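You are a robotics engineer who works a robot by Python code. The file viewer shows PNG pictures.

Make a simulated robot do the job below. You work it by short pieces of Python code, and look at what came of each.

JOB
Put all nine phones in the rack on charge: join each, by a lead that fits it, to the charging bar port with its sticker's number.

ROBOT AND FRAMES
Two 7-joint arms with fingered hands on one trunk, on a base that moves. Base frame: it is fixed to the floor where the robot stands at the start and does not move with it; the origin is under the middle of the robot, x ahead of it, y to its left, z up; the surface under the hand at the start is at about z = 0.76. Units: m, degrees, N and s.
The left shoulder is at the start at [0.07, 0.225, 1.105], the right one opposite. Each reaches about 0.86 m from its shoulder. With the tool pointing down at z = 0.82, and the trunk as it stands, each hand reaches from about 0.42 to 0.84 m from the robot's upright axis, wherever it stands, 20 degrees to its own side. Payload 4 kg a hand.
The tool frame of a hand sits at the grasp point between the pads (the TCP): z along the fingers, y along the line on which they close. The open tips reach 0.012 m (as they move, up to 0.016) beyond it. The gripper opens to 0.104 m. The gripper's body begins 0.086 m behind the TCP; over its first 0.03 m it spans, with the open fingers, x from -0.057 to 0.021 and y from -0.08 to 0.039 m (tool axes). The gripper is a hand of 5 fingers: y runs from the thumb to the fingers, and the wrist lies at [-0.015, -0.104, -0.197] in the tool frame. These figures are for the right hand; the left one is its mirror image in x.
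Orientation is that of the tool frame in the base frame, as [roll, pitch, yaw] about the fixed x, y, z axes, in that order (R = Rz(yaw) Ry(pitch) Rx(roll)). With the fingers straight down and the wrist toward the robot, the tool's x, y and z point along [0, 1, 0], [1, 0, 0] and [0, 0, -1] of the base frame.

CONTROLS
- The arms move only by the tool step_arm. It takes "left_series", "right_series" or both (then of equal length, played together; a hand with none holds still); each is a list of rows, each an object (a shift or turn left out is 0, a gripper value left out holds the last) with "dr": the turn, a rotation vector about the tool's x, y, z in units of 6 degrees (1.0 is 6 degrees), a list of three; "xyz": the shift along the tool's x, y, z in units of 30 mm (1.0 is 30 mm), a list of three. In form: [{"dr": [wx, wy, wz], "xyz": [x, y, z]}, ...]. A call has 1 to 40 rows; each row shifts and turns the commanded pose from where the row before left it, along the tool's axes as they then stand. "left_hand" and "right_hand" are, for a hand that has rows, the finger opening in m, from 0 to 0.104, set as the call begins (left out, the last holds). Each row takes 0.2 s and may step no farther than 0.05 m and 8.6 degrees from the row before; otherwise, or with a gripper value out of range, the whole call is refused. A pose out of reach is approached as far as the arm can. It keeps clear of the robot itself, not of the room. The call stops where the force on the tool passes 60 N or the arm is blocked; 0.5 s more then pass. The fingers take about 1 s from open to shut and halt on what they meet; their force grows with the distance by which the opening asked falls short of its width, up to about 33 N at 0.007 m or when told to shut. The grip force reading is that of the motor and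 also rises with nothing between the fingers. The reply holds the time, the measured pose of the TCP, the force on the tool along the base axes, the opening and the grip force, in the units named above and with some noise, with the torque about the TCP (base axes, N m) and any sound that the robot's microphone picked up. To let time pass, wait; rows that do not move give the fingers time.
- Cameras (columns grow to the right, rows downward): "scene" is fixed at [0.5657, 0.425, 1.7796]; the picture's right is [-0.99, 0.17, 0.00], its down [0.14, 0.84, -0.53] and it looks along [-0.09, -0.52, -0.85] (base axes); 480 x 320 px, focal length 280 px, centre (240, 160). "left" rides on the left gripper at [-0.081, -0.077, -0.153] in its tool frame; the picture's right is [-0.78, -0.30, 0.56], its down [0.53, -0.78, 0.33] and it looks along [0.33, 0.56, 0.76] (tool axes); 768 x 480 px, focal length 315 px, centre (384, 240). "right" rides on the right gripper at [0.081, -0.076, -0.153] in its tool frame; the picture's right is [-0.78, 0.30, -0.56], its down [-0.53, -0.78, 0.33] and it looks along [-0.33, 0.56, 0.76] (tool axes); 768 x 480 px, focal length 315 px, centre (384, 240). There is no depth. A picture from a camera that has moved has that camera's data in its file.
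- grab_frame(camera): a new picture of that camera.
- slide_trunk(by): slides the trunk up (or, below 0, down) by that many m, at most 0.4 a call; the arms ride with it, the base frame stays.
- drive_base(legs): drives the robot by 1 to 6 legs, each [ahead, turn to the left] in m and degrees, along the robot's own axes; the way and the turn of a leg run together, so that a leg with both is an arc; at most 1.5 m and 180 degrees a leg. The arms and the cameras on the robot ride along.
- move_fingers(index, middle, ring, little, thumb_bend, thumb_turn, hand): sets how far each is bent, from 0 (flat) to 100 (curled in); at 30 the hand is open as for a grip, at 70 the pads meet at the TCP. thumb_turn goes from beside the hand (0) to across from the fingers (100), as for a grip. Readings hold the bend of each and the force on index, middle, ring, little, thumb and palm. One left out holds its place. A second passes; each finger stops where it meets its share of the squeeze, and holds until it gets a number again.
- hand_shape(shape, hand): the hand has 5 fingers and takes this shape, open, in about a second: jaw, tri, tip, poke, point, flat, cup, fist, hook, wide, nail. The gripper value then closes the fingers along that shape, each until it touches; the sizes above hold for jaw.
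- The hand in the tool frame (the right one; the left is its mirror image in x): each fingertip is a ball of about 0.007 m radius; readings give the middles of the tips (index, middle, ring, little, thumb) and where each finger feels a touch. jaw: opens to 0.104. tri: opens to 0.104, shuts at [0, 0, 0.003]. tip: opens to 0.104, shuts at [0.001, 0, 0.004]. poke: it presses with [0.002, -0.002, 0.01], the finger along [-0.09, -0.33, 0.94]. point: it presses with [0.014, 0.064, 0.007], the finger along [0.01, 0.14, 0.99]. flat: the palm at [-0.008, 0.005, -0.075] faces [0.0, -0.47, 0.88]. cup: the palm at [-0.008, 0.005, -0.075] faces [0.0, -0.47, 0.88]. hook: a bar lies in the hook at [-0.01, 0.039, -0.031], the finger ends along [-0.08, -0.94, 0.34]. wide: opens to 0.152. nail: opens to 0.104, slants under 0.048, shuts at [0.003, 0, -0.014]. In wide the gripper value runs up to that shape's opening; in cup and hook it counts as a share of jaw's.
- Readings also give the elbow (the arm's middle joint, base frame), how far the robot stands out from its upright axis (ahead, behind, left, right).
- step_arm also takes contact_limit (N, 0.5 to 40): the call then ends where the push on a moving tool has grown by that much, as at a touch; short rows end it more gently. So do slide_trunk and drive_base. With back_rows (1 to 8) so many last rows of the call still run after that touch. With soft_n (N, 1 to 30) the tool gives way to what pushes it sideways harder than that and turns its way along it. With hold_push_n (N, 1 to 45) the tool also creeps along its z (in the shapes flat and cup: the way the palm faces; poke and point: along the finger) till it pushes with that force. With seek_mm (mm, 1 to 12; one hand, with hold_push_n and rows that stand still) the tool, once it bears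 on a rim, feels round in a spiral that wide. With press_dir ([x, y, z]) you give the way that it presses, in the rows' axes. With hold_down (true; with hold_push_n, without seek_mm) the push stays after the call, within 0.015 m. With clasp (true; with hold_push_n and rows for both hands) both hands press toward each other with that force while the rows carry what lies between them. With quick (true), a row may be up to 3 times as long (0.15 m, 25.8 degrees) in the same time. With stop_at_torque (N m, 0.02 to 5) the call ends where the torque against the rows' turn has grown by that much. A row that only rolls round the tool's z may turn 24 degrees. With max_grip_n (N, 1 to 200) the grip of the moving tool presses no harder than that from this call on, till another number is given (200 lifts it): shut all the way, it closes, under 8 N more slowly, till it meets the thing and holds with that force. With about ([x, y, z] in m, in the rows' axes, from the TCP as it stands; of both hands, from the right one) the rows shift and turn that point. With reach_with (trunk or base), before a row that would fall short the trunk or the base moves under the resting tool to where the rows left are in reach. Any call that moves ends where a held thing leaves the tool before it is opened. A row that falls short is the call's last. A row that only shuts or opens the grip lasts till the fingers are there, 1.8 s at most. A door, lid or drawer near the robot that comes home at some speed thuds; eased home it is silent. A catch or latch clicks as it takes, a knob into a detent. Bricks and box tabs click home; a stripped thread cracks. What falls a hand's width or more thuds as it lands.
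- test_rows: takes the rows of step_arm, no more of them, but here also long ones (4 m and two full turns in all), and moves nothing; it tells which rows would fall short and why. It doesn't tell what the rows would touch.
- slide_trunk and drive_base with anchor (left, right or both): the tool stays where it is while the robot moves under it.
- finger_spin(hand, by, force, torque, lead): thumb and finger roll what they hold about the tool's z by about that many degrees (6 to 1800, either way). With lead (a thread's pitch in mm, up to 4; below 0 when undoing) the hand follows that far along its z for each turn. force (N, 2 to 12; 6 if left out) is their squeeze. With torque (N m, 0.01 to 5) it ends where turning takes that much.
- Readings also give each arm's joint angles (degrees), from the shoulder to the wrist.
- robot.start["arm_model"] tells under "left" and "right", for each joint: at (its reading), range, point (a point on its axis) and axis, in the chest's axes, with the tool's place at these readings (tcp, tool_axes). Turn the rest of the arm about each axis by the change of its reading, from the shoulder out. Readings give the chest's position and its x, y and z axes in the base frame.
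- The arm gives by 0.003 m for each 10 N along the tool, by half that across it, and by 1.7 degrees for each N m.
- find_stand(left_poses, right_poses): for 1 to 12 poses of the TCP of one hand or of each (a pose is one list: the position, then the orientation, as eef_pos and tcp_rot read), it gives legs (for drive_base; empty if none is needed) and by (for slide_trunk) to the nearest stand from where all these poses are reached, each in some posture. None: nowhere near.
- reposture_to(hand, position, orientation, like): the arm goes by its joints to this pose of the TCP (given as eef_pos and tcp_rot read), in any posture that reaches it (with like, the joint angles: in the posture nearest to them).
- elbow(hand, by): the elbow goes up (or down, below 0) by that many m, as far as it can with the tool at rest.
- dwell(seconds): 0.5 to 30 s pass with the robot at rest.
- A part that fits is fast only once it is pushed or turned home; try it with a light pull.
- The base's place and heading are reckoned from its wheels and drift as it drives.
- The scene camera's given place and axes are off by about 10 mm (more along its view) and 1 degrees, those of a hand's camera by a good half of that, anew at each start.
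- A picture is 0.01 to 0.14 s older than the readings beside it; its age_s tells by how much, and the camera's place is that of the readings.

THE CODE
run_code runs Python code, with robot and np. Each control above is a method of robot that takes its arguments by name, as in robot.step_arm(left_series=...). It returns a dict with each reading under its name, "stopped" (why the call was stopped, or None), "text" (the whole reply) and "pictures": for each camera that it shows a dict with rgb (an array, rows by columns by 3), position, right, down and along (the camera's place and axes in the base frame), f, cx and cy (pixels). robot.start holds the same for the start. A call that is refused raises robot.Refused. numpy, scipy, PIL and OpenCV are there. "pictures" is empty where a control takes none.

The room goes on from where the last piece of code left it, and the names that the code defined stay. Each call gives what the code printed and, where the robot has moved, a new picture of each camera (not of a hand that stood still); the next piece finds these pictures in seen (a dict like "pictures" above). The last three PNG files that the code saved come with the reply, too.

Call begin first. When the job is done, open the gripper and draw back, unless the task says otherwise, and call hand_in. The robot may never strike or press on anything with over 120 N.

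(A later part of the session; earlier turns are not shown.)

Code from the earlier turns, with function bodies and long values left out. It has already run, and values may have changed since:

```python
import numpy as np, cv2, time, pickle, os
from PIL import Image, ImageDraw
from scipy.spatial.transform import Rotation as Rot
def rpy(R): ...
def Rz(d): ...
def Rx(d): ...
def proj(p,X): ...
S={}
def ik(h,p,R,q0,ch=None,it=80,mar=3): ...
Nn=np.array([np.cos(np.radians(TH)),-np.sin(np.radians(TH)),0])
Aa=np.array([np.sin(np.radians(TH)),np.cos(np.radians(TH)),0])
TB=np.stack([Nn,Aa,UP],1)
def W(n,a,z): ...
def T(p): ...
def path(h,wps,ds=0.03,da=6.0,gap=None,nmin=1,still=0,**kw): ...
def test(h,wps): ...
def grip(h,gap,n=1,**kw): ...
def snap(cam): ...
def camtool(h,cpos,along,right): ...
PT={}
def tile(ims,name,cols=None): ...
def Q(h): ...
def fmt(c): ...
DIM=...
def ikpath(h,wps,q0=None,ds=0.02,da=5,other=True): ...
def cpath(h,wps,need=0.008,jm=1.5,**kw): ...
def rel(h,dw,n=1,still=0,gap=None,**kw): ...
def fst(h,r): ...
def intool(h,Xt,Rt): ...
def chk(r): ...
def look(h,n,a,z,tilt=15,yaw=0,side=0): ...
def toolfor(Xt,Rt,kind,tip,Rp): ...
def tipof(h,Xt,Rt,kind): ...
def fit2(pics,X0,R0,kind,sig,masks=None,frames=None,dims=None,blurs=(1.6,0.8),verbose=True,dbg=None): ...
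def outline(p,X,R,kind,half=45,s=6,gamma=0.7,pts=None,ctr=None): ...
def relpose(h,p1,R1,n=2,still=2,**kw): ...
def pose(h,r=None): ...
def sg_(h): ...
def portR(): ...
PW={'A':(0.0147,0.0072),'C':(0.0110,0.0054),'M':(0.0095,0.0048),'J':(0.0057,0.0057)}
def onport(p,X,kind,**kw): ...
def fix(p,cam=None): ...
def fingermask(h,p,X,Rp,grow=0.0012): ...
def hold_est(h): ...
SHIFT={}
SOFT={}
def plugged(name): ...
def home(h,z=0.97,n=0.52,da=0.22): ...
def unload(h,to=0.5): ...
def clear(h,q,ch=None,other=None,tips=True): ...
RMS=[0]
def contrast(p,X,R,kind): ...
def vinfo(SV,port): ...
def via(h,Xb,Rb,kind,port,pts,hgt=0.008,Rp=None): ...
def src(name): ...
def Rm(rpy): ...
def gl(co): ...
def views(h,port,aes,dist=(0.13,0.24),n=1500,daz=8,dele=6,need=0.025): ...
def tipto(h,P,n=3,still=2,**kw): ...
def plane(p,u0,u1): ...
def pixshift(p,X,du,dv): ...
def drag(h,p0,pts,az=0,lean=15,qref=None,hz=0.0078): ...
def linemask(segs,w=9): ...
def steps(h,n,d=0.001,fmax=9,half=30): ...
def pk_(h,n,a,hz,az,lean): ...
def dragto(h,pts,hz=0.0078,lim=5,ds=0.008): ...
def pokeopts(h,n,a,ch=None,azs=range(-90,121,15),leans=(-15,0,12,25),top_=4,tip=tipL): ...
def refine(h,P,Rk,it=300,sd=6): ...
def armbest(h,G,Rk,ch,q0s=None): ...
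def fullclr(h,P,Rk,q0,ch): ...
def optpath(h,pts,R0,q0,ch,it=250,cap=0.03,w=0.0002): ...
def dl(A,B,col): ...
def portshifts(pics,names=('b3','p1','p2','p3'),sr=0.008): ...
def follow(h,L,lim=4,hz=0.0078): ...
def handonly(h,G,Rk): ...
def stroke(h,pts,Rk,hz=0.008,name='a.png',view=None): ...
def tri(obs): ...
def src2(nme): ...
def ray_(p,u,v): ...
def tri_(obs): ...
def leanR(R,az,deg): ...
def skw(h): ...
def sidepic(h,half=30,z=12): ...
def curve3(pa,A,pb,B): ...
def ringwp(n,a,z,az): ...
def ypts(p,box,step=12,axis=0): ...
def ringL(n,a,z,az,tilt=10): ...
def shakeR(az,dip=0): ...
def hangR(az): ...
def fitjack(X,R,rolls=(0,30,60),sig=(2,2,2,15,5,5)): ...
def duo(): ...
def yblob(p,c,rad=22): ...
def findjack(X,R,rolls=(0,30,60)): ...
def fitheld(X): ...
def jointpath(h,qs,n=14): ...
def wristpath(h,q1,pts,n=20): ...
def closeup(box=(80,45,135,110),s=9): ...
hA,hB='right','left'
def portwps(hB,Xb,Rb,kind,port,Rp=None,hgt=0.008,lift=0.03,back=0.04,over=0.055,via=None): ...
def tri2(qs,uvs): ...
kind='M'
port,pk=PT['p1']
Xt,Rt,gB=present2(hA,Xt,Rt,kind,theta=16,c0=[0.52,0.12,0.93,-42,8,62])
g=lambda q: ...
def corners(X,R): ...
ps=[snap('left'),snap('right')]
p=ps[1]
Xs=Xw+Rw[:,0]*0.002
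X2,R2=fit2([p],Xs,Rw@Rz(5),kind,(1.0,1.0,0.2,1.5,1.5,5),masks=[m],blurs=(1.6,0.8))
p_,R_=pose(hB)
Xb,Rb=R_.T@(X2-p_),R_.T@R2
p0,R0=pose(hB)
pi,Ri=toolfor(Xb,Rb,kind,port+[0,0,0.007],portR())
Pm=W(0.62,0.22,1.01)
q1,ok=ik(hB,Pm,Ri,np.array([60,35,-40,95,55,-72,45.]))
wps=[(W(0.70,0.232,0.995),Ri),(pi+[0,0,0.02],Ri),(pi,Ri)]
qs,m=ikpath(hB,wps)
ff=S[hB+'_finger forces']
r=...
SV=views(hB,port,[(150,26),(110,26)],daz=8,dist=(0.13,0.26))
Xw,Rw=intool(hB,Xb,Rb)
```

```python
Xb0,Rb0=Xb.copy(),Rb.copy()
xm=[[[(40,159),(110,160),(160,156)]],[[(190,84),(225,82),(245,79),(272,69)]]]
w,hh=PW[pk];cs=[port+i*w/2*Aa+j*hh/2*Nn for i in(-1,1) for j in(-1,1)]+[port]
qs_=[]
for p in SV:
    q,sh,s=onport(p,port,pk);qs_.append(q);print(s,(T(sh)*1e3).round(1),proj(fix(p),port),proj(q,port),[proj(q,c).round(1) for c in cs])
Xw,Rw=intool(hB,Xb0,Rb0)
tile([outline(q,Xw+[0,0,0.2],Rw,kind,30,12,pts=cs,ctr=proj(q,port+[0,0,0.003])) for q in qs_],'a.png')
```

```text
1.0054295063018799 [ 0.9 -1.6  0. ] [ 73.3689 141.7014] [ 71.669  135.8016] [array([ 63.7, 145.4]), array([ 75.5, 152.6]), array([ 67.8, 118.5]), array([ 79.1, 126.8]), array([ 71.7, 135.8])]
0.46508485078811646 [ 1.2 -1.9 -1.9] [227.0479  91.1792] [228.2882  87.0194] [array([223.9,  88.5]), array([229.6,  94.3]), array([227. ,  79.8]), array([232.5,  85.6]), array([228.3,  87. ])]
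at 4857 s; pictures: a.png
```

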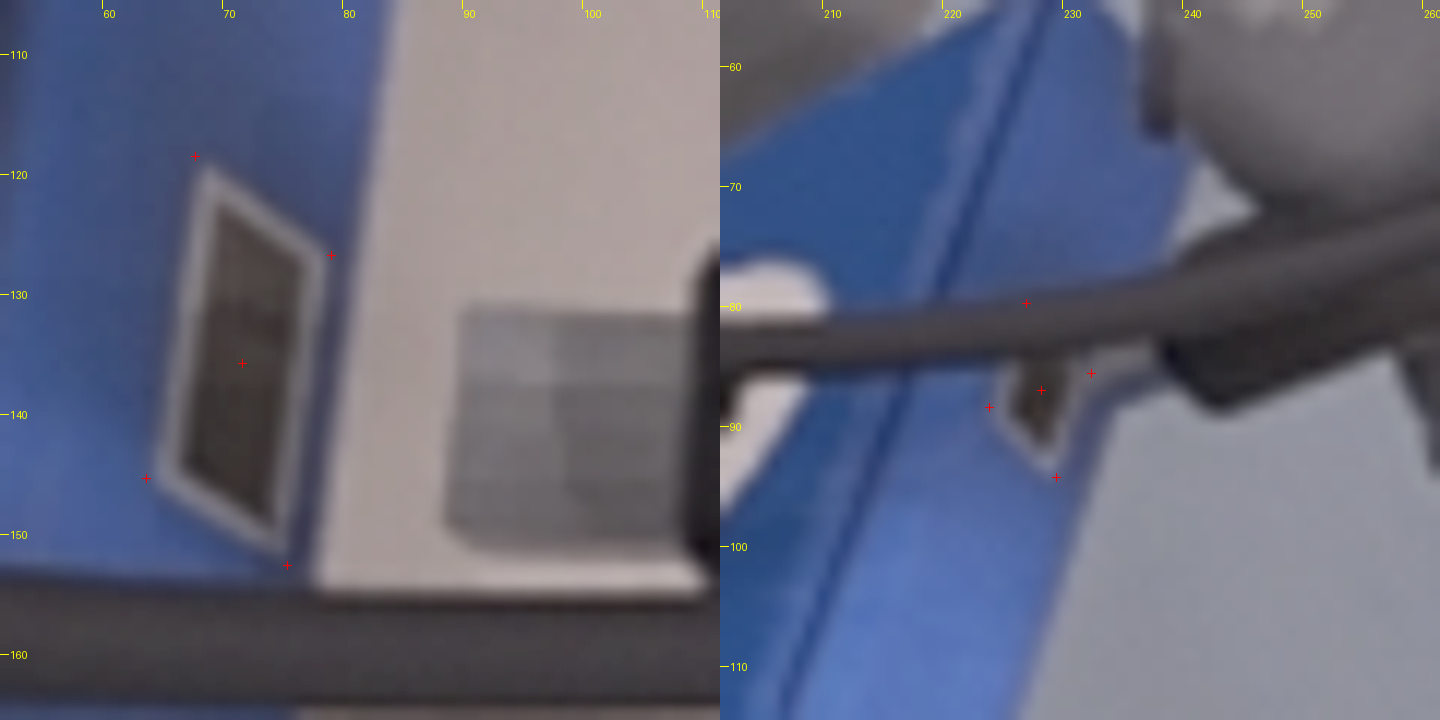

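```python
Xs=Xw+W(1.0,-1.8,-0.5)*1e-3
ms=[(fingermask(hB,q,Xs,Rw)>0)|(linemask(xm[i],(15,9)[i])>0) for i,q in enumerate(qs_)]
best=[]
for ro in (-6,0,6):
    X,R=fit2(qs_,Xs,Rw@Rx(ro),kind,(1,1,1,6,3,4),masks=ms,blurs=(1.6,0.8));tp,tR=pose(hB);X1,R1=tR.T@(X-tp),tR.T@R
    print('tip-port',(T(tipof(hB,X1,R1,kind)-port)*1e3).round(2),'turn',np.degrees(T(Rot.from_matrix(R@portR().T).as_rotvec())).round(1),X1);best.append((RMS[0],X,R,X1,R1))
_,X,R,X1,R1=min(best,key=lambda b:b[0])
tile([outline(qs_[0],X,R,kind,60,6,pts=cs,ctr=proj(qs_[0],port+[0,0,0.014])),outline(qs_[1],X,R,kind,36,10,pts=cs,ctr=proj(qs_[1],port+[0,0,0.014]))],'a.png')
```

```text
fit2 M x 0.0(0.1) y 0.3(0.1) z 0.9(0.1) R 11.4(0.5) P 6.3(0.4) Y -5.3(0.3) rms 8.7 
tip-port [-0.12 -2.05  5.54] turn [-5.7  6.  -5.3] [-0.0015  0.0019  0.0103]
fit2 M x 0.0(0.1) y 0.4(0.1) z 0.9(0.1) R 5.1(0.5) P 6.1(0.3) Y -5.5(0.3) rms 8.7 
tip-port [-0.18 -2.08  5.58] turn [-5.6  6.1 -5. ] [-0.0015  0.0018  0.0103]
fit2 M x 0.0(0.1) y 0.5(0.1) z 0.8(0.1) R -0.9(0.6) P 6.0(0.3) Y -6.0(0.3) rms 8.7 
tip-port [-0.21 -2.1   5.59] turn [-5.7  6.3 -5. ] [-0.0015  0.0018  0.0103]
at 4857 s; pictures: a.png
```

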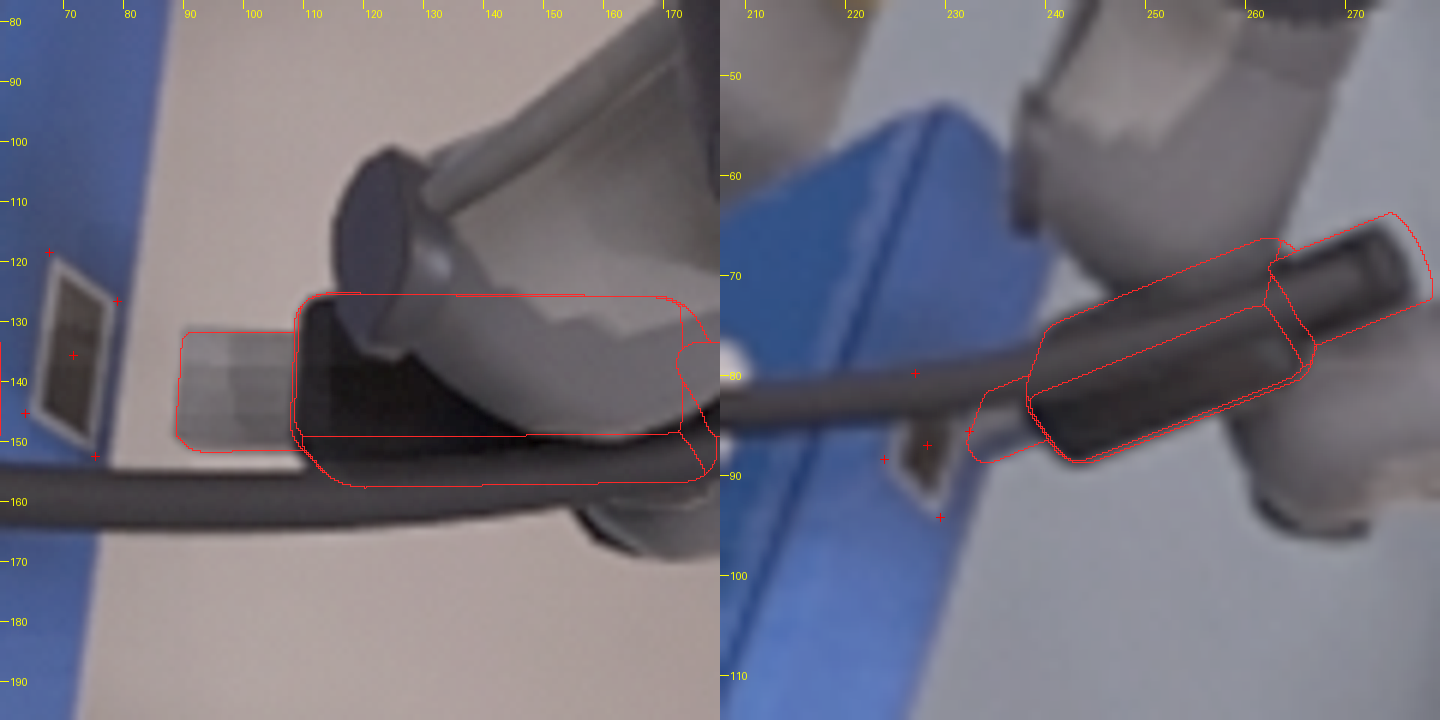

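```python
Xb,Rb=X1,R1
hold_est(hB);r=chk(relpose(hB,*toolfor(Xb,Rb,kind,port+[0,0,0.003],portR()),n=5,still=3));fst(hB,r);print(skw(hB))
SV2=[snap('right')]+views(hB,port,[(153,30)],daz=6,dist=(0.13,0.20))
qs_=[]
for p in SV2:
    q,sh,s=onport(p,port,pk);qs_.append(q);print(s,(T(sh)*1e3).round(1),proj(q,port))
Xw,Rw=intool(hB,Xb,Rb)
tile([outline(qs_[0],Xw,Rw,kind,36,10,pts=cs,ctr=proj(qs_[0],port+[0,0,0.012])),outline(qs_[1],Xw,Rw,kind,60,6,pts=cs,ctr=proj(qs_[1],port+[0,0,0.012]))],'a.png')
```

```text
tips [[-0.0022, 0.009, 0.0041], [-0.0011, -0.0079, 0.0014]] touch [[-0.0011, 0.0039, 0.0029], [-0.0013, -0.0031, 0.0029]] ff [5.5, 0.0, 0.0, 0.0, 5.6, 0.0] grip 6.8 gap 0.0068 h [183.8 183.8] F [ 0.2  0.2 -0.3] 
3.7240579727482883
  view -148 0.205 35.0 [ 86.  11. -86.  78.  12. -49.  45.]
0.3391939103603363 [ 1.  -1.8 -1.8] [228.3882  87.3194]
0.6853358745574951 [ 1.3 -2.9 -0.7] [ 90.2471 158.03  ]
at 4868 s; pictures: scene, right, left, a.png
```

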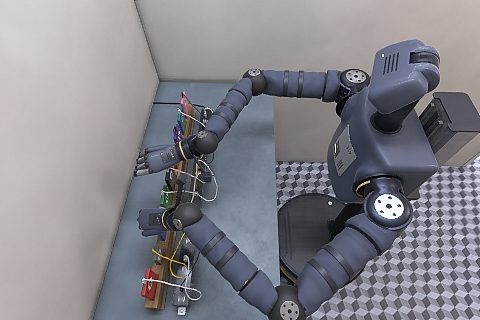

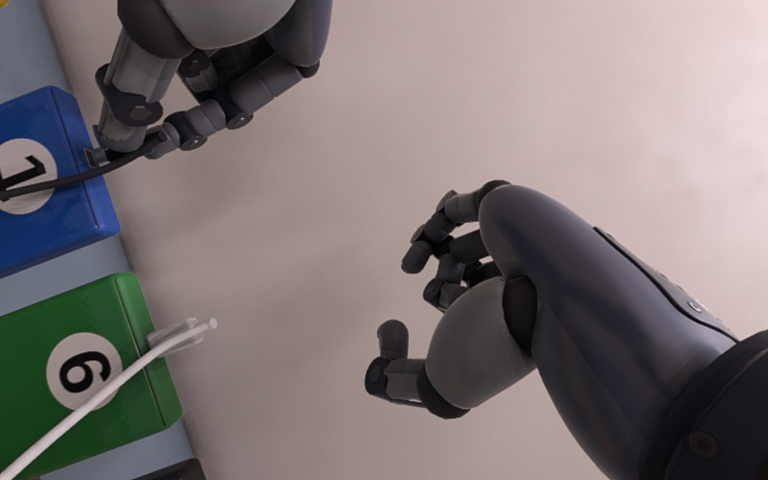

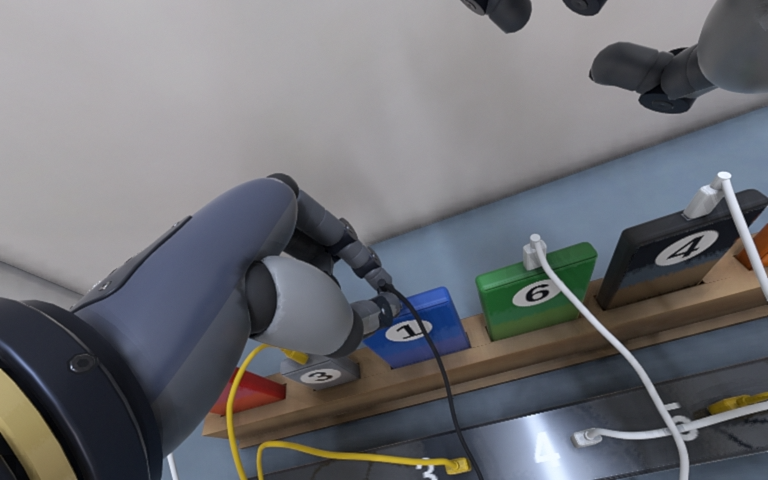

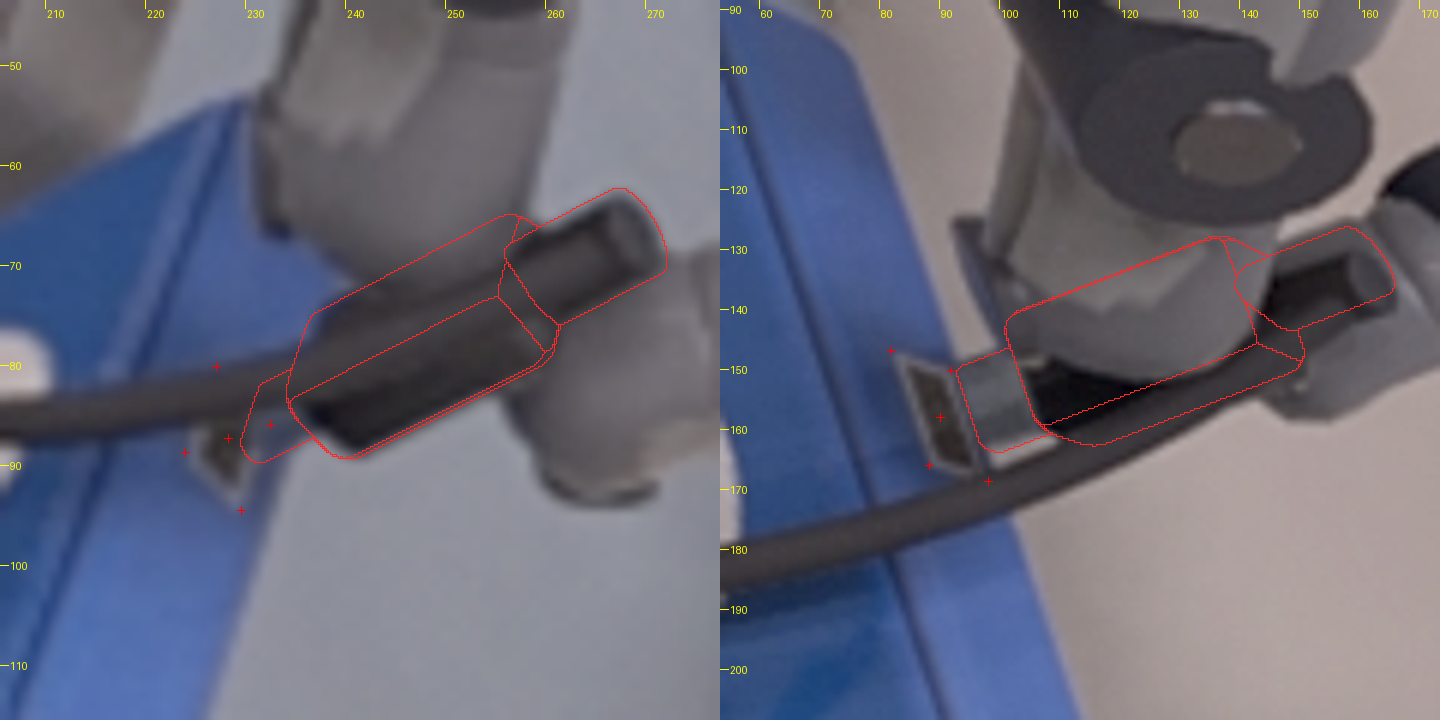

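```python
xm=[[[(190,87),(225,84),(245,78),(268,67)]],[[(50,184),(95,172),(125,160),(160,137)]]]
ms=[(fingermask(hB,q,Xw,Rw)>0)|(linemask(xm[i],(9,11)[i])>0) for i,q in enumerate(qs_)]
X,R=fit2(qs_,Xw,Rw,kind,(0.5,0.5,0.5,3,2,2),masks=ms,blurs=(1.0,0.7));tp,tR=pose(hB);X1,R1=tR.T@(X-tp),tR.T@R
e=T(tipof(hB,X1,R1,kind)-port)*1e3;tn=np.degrees(T(Rot.from_matrix(R@portR().T).as_rotvec()))
print('tip-port',e.round(2),'turn',tn.round(1),X1)
if np.hypot(*e[:2])<1.2 and abs(tn).max()<5:
    Xb,Rb=X1,R1;SHIFT[hB]=sh
    hold_est(hB);r=chk(relpose(hB,*toolfor(Xb,Rb,kind,port+[0,0,0.001],portR()),n=3,still=3))
    BX=(72,125,135,180);ims=[closeup(BX,10)]
    r_=steps(hB,4,0.001,2.2)
    ims.append(closeup(BX,10));tile(ims,'a.png')
```

```text
fit2 M x -0.2(0.1) y 0.7(0.1) z 0.3(0.1) R -0.3(1.0) P 0.4(0.4) Y -0.7(0.3) rms 7.9 
tip-port [ 0.07 -0.17  3.02] turn [-0.5  0.4  0.2] [-0.0009  0.0023  0.01  ]
[0.4 0.1 1.4] [0.2 0.2 0.8] ff [5.7 5.6] skew 4
[ 1.6  0.5 -0.4] [0.2 0.  1. ] ff [5.8 5.8] skew 4
[ 0.4  0.4 -0.6] [-0.2  0.2  1.9] ff [5.9 5.7] skew 4
[ 0.7  0.8 -2.7] [-0.2 -0.   2.7] ff [6.4 6. ] skew 4
at 4873 s; pictures: scene, left, a.png
```

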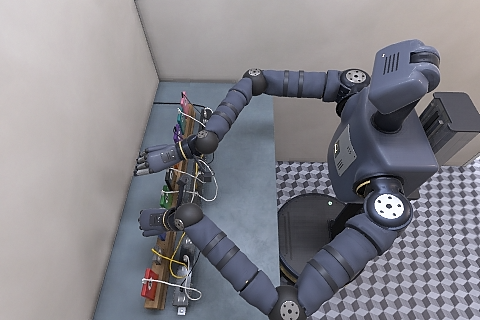

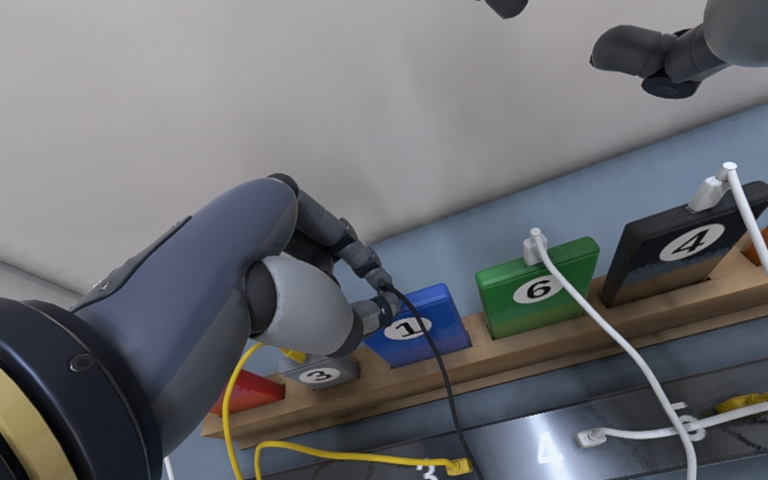

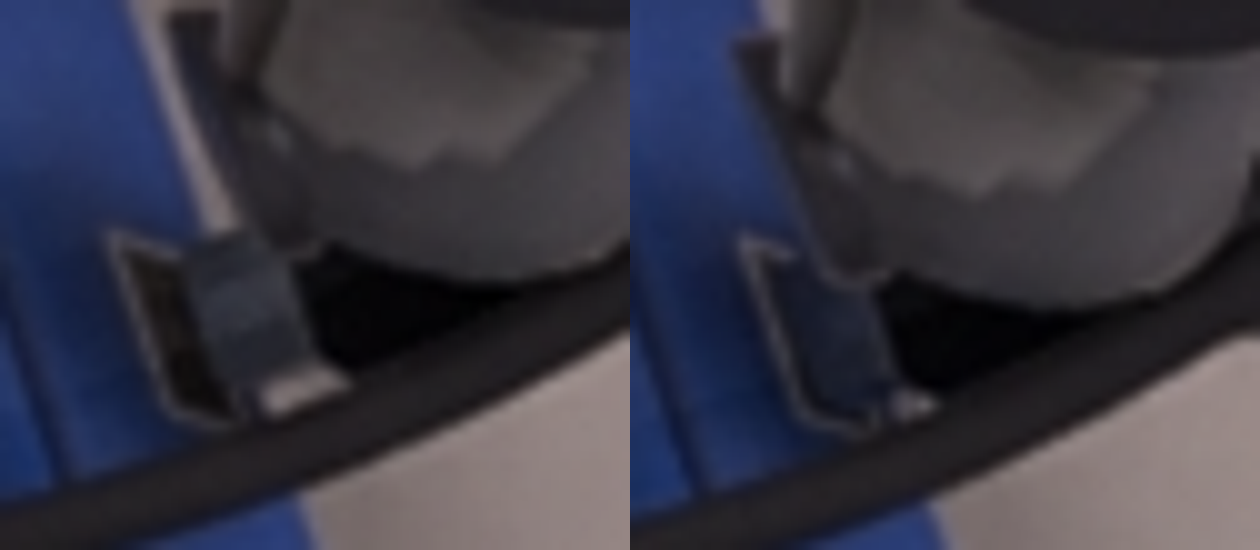

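```python
r=grip(hB,0.0,4,max_grip_n=13);fst(hB,r);print(skw(hB))
ims.append(closeup(BX,10))
if abs(skw(hB))<16:
    r_=steps(hB,10,0.0012,13.0)
ims.append(closeup(BX,10));tile(ims[1:],'a.png',3)
```

```text
tips [[-0.0009, 0.0083, 0.0042], [-0.0006, -0.0084, 0.002]] touch [[-0.0013, 0.0041, 0.0032], [-0.001, -0.0038, 0.0016]] ff [11.6, 0.0, 0.1, 0.1, 11.1, 0.1] grip 13.1 gap 0.0057 h [177.1 176.9] F [0.3 0.  2.8] 
1.0291548043059815
[ 0.6  0.5 -2.8] [ 0.3 -0.2  3.3] ff [11.9 11.2] skew 1
[ 0.5  0.3 -3.2] [ 0.3 -0.2  4.4] ff [12.  11.4] skew 1
[ 0.5  0.7 -1.4] [ 0.4 -0.1  5.8] ff [12.4 11.5] skew 1
[ 0.3  0.6 -1.9] [0.5 0.1 5.5] ff [12.2 11.5] skew 1
[ 0.6  0.7 -3.4] [ 0.4 -0.3  6.9] ff [12.6 11.6] skew 1
[ 0.  -0.5 -4.6] [ 0.4 -0.6  8.3] ff [13.  11.7] skew 1
[-0.1  0.8 -5. ] [ 0.2 -0.4  9.3] ff [13.2 11.9] skew 1
[-0.2  0.8 -5. ] [ 0.2 -0.2  9.5] ff [13.3 11.9] skew 1
  > heard: snap
[-1.3  1.8 -7.3] [0.2 0.1 8.6] ff [13.1 12. ] skew 1
at 4882 s; pictures: scene, left, a.png
```

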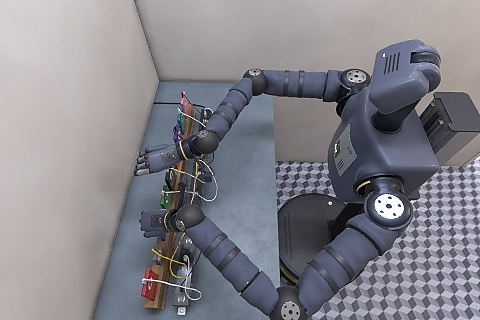

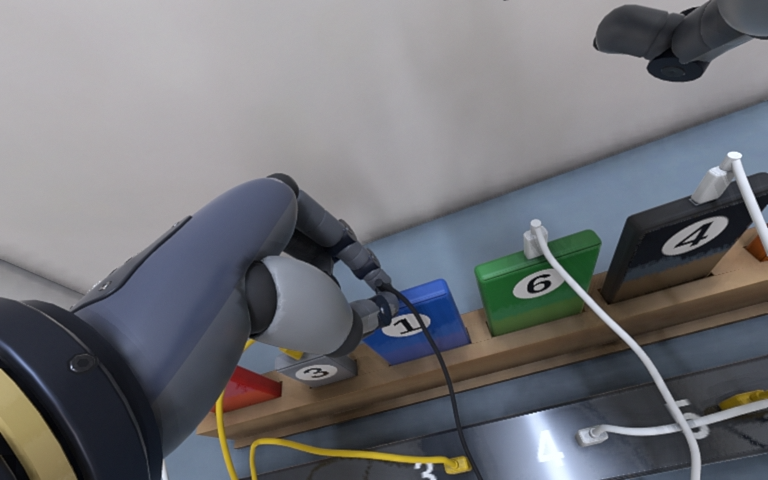

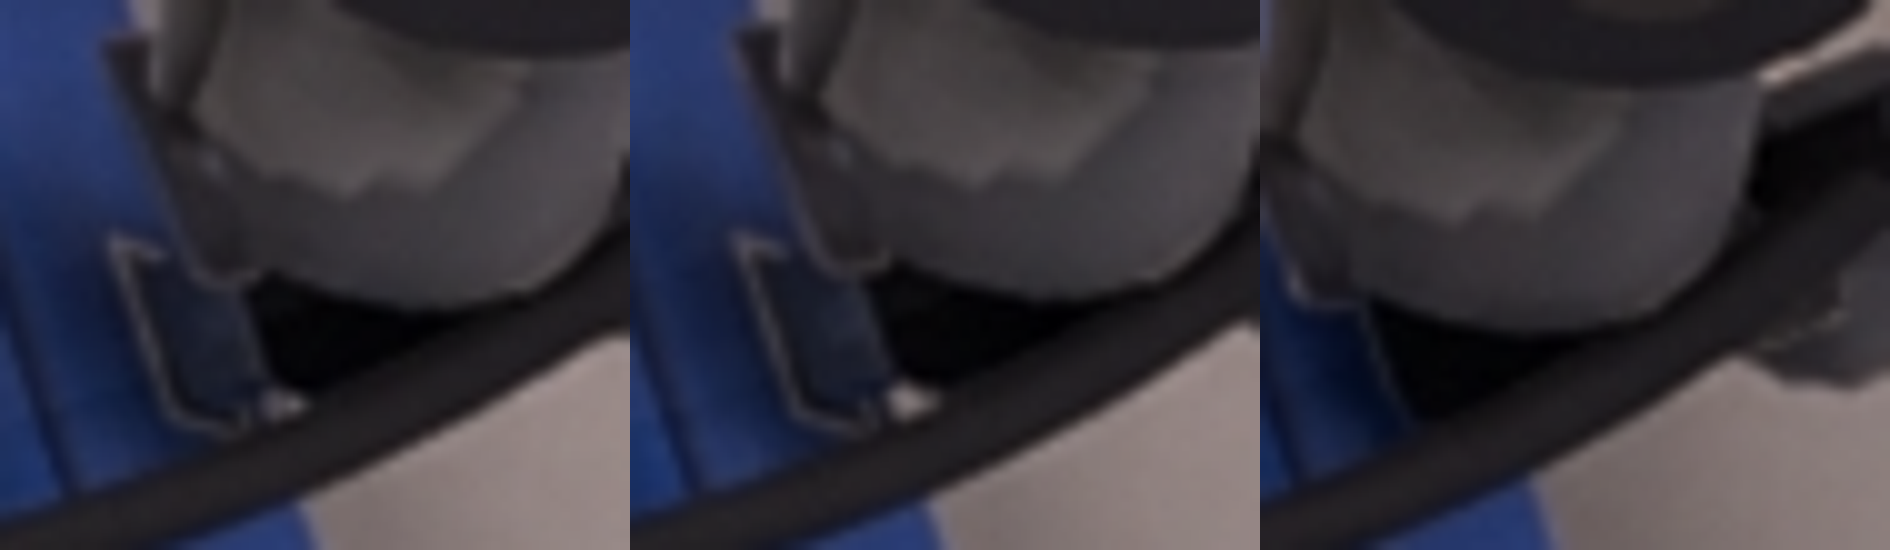

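```python
r=rel(hB,[0,0,-0.0008],1,3);print(T(r[hB+'_mean force']).round(1))
f=unload(hB);print(f)
r=grip(hB,DIM[kind][2]+0.016,5,max_grip_n=200);fst(hB,S)
p_,R_=pose(hB);d1=-R_[:,2]*0.03-R_[:,0]*sg_(hB)*0.012;d2=W(-0.005,0.02,0.055)-W(0,0,0);print(T(d1),T(d2))
qs,m=ikpath(hB,[(p_+d1,R_),(p_+d1+d2,R_)]);print(fmt(m))
if m['wall']>0.03:
    chk(rel(hB,d1,6,0,contact_limit=3));chk(rel(hB,d2,6,1,contact_limit=3));plugged('p1');fst(hB,S)
closeup((55,100,175,200),8).save('a.png')
```

```text
[0.2 0.4 9.1]
0.81
  tips [[0.0007, 0.0177, 0.0038], [-0.0006, -0.0204, 0.0029]] touch [] ff [0.0, 0.0, 0.1, 0.0, 0.0, 0.1] grip 0.1 gap 0.0245 h [173.7 169.8] F [0.2 0.2 0.1] 
[-0.0057  0.0198  0.0249] [-0.005  0.02   0.055]
{'table': 0.206, 'bar': 0.166, 'rack': 0.137, 'phones': 0.056, 'wall': 0.121, 'body': 0.297, 'other': 0.053, 'jm': 50.472}
  tips [[0.0007, 0.0177, 0.0038], [-0.0006, -0.0204, 0.0029]] touch [] ff [0.0, 0.1, 0.0, 0.0, 0.0, 0.1] grip 0.1 gap 0.0245 h [254.8 250.9] F [0.1 0.1 0. ]
at 4893 s; pictures: scene, left, a.png
```

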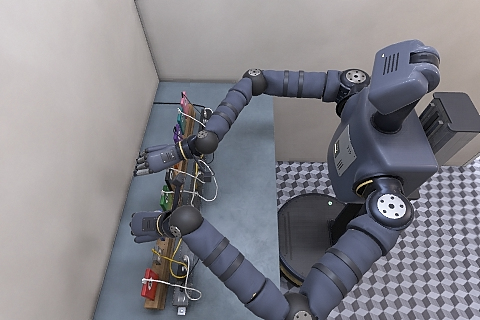

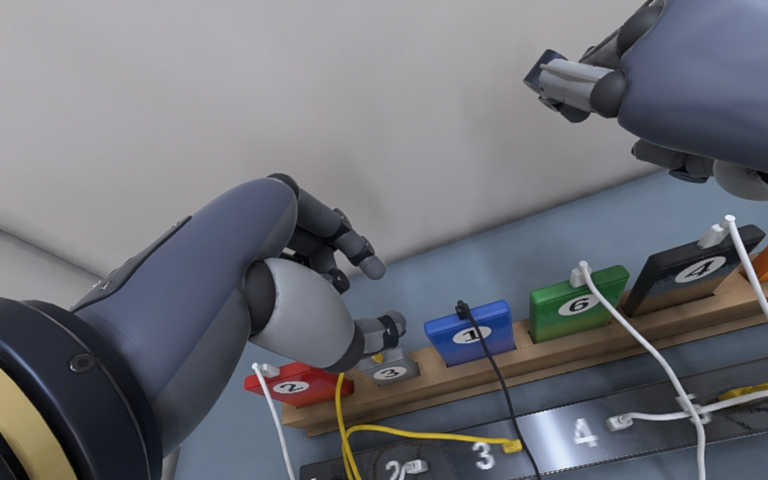

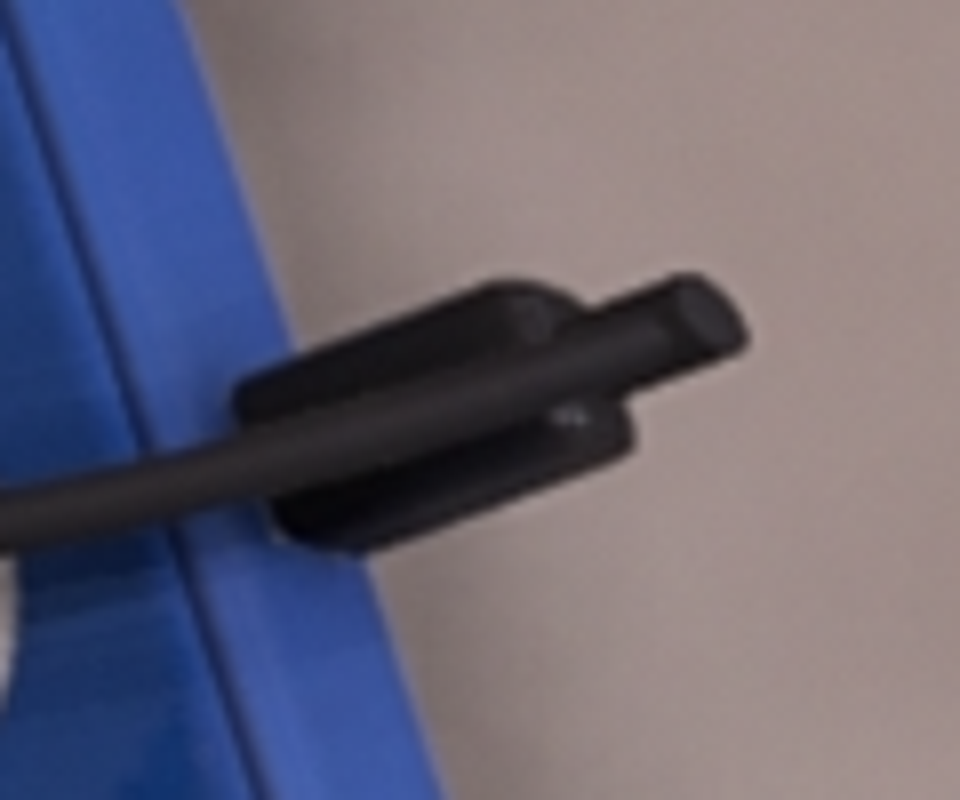

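```python
SOFT['k1']=((0.50,0.18,0.76),(0.74,0.42,0.96))
chk(rel(hB,W(-0.02,0.01,0.04),4,1,contact_limit=4))
home('right',1.08,da=0.18)
home('left',1.08,da=0.24)
CH=[]
p=look('right',0.45,-0.30,1.10,tilt=45);CH.append(p);Image.fromarray(p['rgb']).resize((1536,960),Image.BICUBIC).save('a.png')
```

```text
posture differs [ 45.  94. -54. 119.  71. -24.  66.] [ 72.  93. -80. 119.  70. -25.  66.] 0.023
at 4908 s; pictures: scene, right, left, a.png
```

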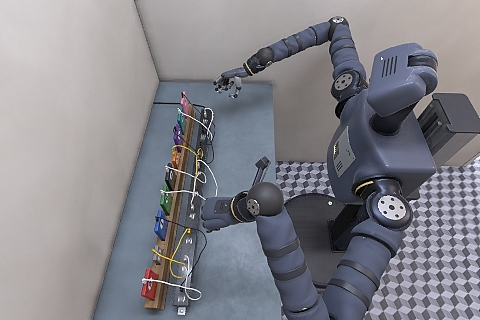

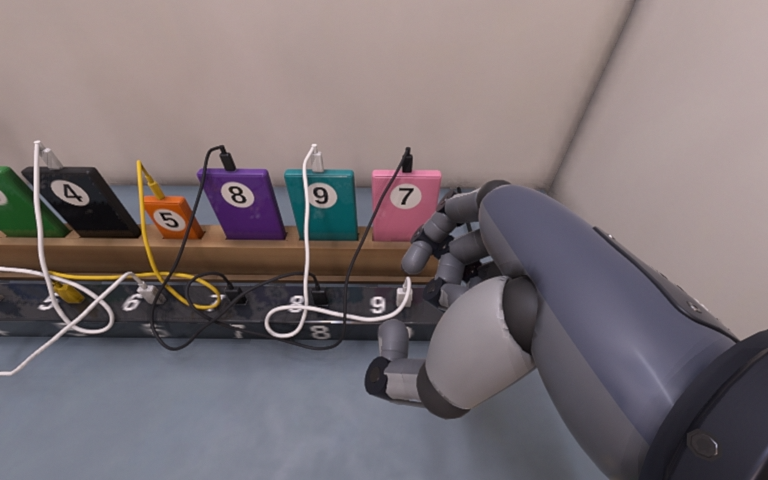

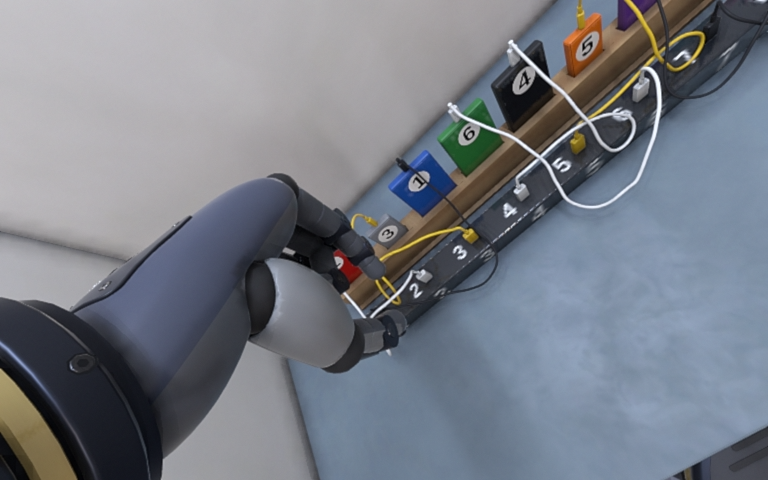

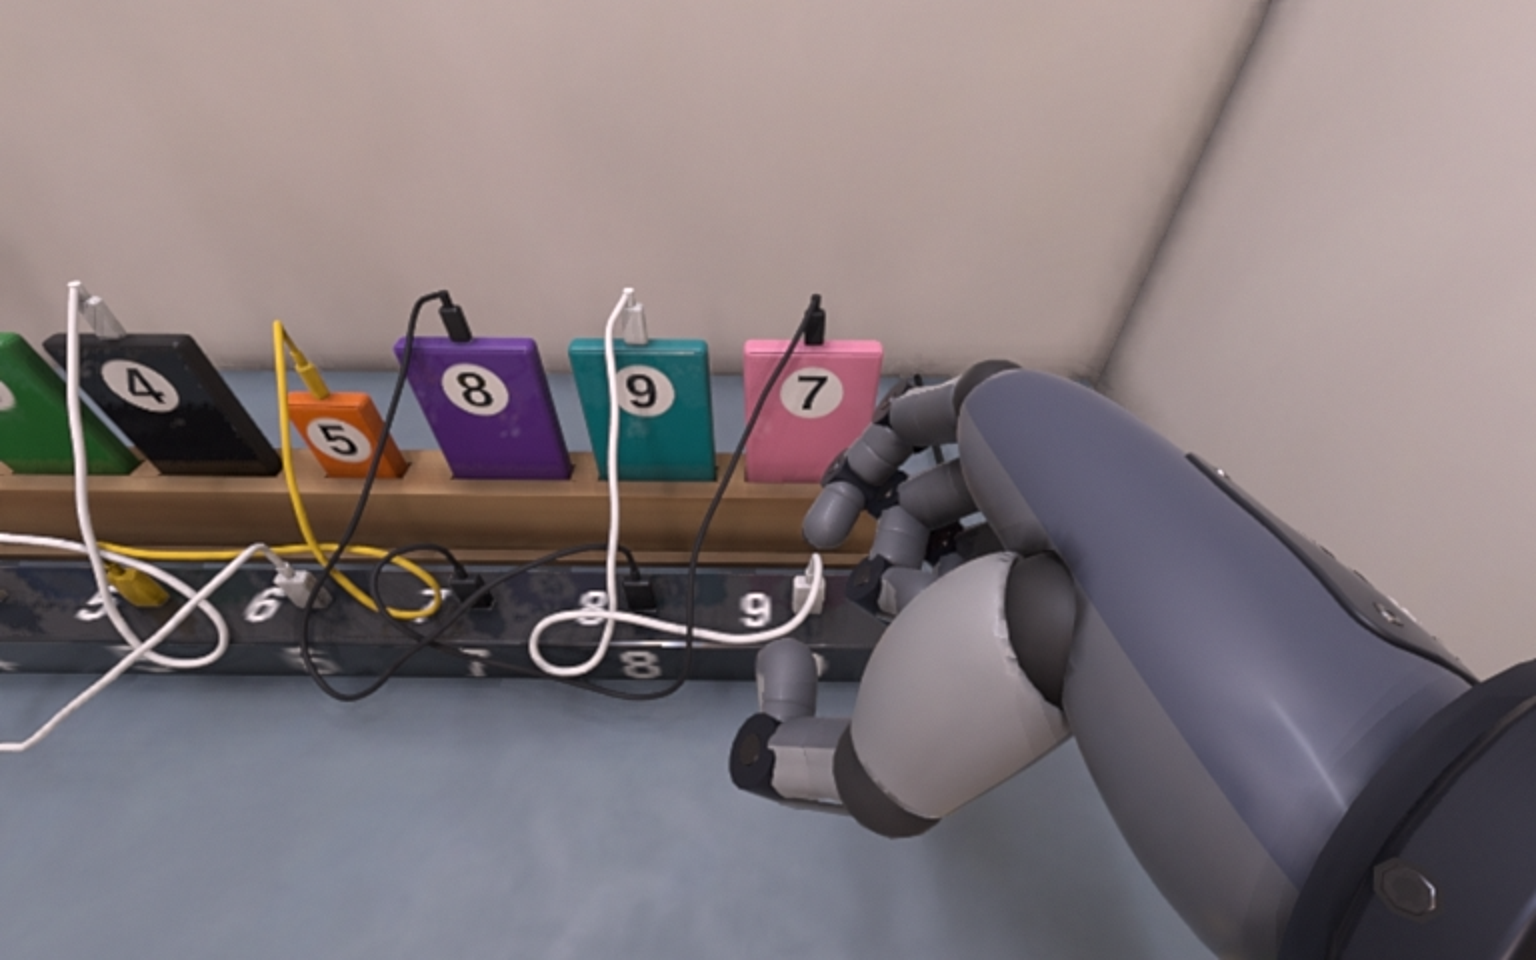

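```python
def chkims(p,names):
    out=[]
    for nm in names:
        po,kd=PT[nm];f=fix(p);u,v=proj(f,po+[0,0,0.012]);h_=int(0.026*315/((po-f['position'])@f['along']))
        im=Image.fromarray((255*(f['rgb']/255.)**0.65).astype(np.uint8)).crop((int(u)-h_,int(v)-h_,int(u)+h_,int(v)+h_)).resize((440,440),Image.BICUBIC)
        ImageDraw.Draw(im).text((6,6),nm,fill=(255,255,0));out.append(im)
    return out
p=look('right',0.39,-0.28,0.99,tilt=62);CH.append(p)
tile(chkims(p,['p5','p8','p9','p7','b6','b7','b8','b9']),'a.png',4)
```

```text
posture differs [ 47.  92. -48. 125.  70. -29.  67.] [ 21.  94. -23. 125.  69. -27.  69.] 0.022
  posture differs [ 44.  91. -51. 128.  48. -20.  85.] [ -6.  87.   0. 127.  53. -23.  78.] 0.023
  > right hand out of reach, approached as far as the arm can: row 1
  posture differs [  94.   95. -105.  130.   29.  -16.  102.] [-34.  80.  24. 129.  37. -19.  87.] 0.022
  posture differs [ 112.  105. -127.  131.   18.  -15.  101.] [-62.  73.  47. 131.  21. -15.  96.] 0.03
  posture differs [ 102.   91. -120.  128.   12.  -14.  101.] [ 54.  91. -71. 128.  14. -14. 100.] 0.023
  posture differs [  93.   85. -114.  126.  -10.  -13.  125.] [ 24.  84. -43. 126.  12. -13.  99.] 0.025
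  posture differs [  80.   86. -107.  124.  -39.  -17.  156.] [ -5.  76. -15. 124.  10. -12.  98.] 0.025
  > right hand out of reach, approached as far as the arm can: row 1
  posture differs [  73.   93. -107.  123.  -52.  -22.  170.] [-34.  69.  13. 122.   8. -12.  98.] 0.022
at 4929 s; pictures: scene, right, a.png
```

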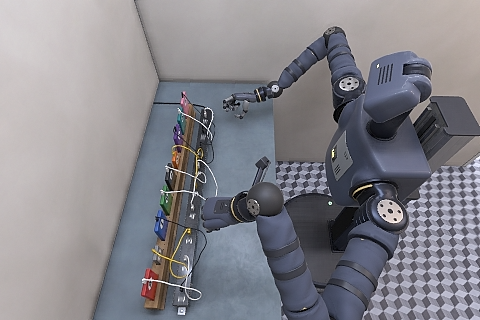

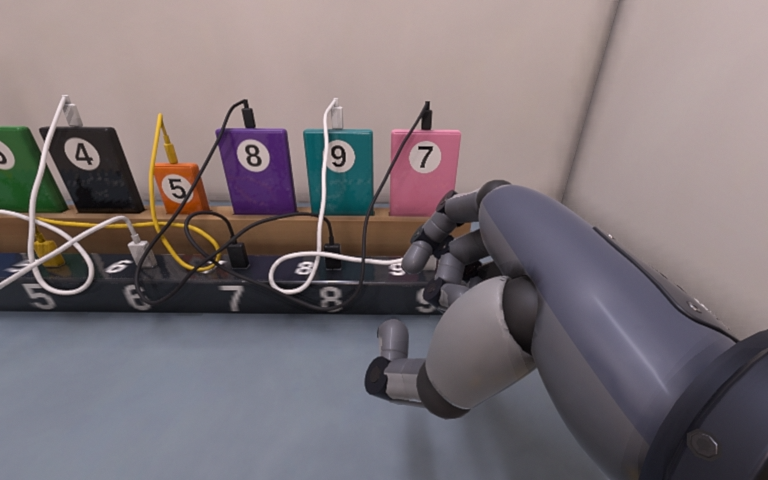

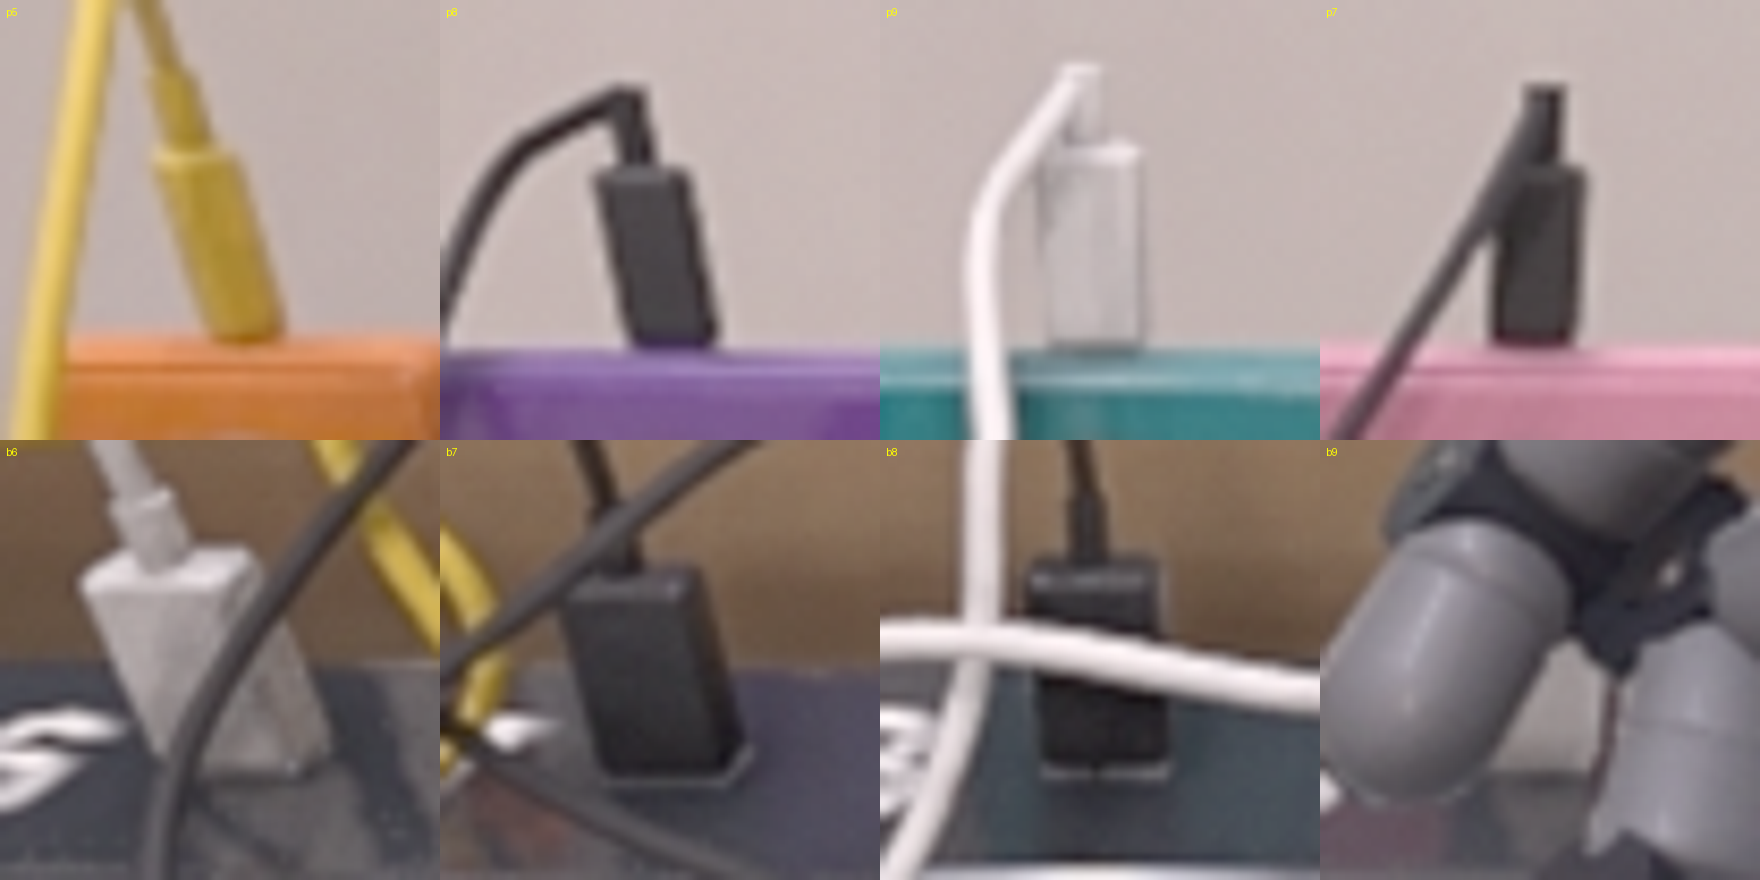

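```python
print(Q('right').round(),fmt(clear('right',Q('right'),other=Q('left'))),T(S['right_elbow']),S['right_ft_force'])
def campose(h,n,a,z,tilt,yaw=0):
    along=TB@np.array([np.sin(np.radians(tilt)),0,-np.cos(np.radians(tilt))]);return camtool(h,W(n,a,z),along,Rz(yaw)@(-Aa))
for c in ((0.43,-0.2,1.04,50),(0.43,-0.05,1.04,50),(0.43,0.05,1.04,50),(0.46,0.05,1.06,45)):
    qs,m=ikpath('right',[campose('right',*c)]);print(c,fmt(m),qs[-1].round())
tile(chkims(CH[0],['b9','b8']),'a.png',2)
```

```text
[  73.   93. -107.  123.  -52.  -22.  170.] {'table': 0.084, 'bar': 0.107, 'rack': 0.154, 'phones': 0.178, 'wall': 0.022, 'body': 0.256, 'other': 0.514, 'soft': 0.01} [ 0.1164 -0.5123  1.0804] [0.3, -0.4, 0.2]
(0.43, -0.2, 1.04, 50) {'table': 0.096, 'bar': 0.115, 'rack': 0.162, 'phones': 0.159, 'wall': 0.022, 'body': 0.237, 'other': 0.408, 'jm': 12.821} [ 80.  84. -97. 131.  20. -33. 113.]
(0.43, -0.05, 1.04, 50) {'table': 0.09, 'bar': 0.114, 'rack': 0.162, 'phones': 0.16, 'wall': 0.022, 'body': 0.157, 'other': 0.278, 'jm': 8.176} [  83.   56. -101.  135.   11.  -63.  130.]
(0.43, 0.05, 1.04, 50) {'table': 0.088, 'bar': 0.114, 'rack': 0.162, 'phones': 0.159, 'wall': 0.022, 'body': 0.143, 'other': 0.204, 'jm': 7.996} [ 82.  35. -98. 129.  13. -77. 134.]
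(0.46, 0.05, 1.06, 45) {'table': 0.089, 'bar': 0.113, 'rack': 0.154, 'phones': 0.14, 'wall': 0.022, 'body': 0.164, 'other': 0.191, 'jm': 9.546} [ 86.  35. -97. 125.  24. -72. 132.]
at 4929 s; pictures: a.png
```

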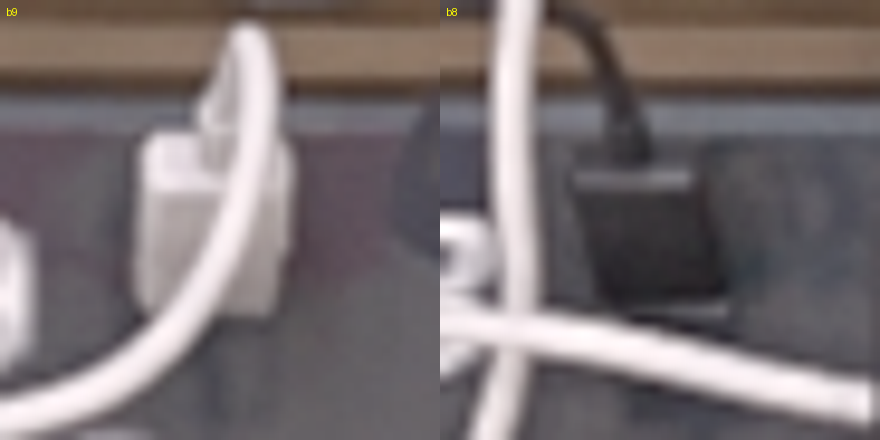

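```python
wps=[campose('right',0.41,-0.22,1.05,55),campose('right',0.41,0.0,1.06,55)]
qs,m=ikpath('right',wps);print(fmt(m),np.array(qs).round(),fmt(clear('right',qs[0],other=Q('left'))),fmt(clear('right',qs[-1],other=Q('left'))))
r=chk(path('right',wps,ds=0.015,da=4,still=2));print(Q('right').round(),fmt(clear('right',Q('right'),other=Q('left'))))
p=snap('right');CH.append(p)
tile(chkims(p,['p1','p6','p4','p5','b3','b4','b5','b6']),'a.png',4)
```

```text
{'table': 0.099, 'bar': 0.119, 'rack': 0.167, 'phones': 0.175, 'wall': 0.022, 'body': 0.132, 'other': 0.228, 'jm': 4.688} [[ 77.  90. -93. 133.  13. -28. 116.]
 [ 77.  46. -91. 137.   9. -75. 127.]] {'table': 0.152, 'bar': 0.148, 'rack': 0.176, 'phones': 0.171, 'wall': 0.022, 'body': 0.236, 'other': 0.423, 'soft': 0.021} {'table': 0.162, 'bar': 0.157, 'rack': 0.182, 'phones': 0.175, 'wall': 0.131, 'body': 0.132, 'other': 0.228, 'soft': 0.035}
[ 77.  46. -91. 137.   9. -75. 127.] {'table': 0.164, 'bar': 0.159, 'rack': 0.184, 'phones': 0.176, 'wall': 0.129, 'body': 0.131, 'other': 0.228, 'soft': 0.036}
at 4934 s; pictures: scene, right, a.png
```

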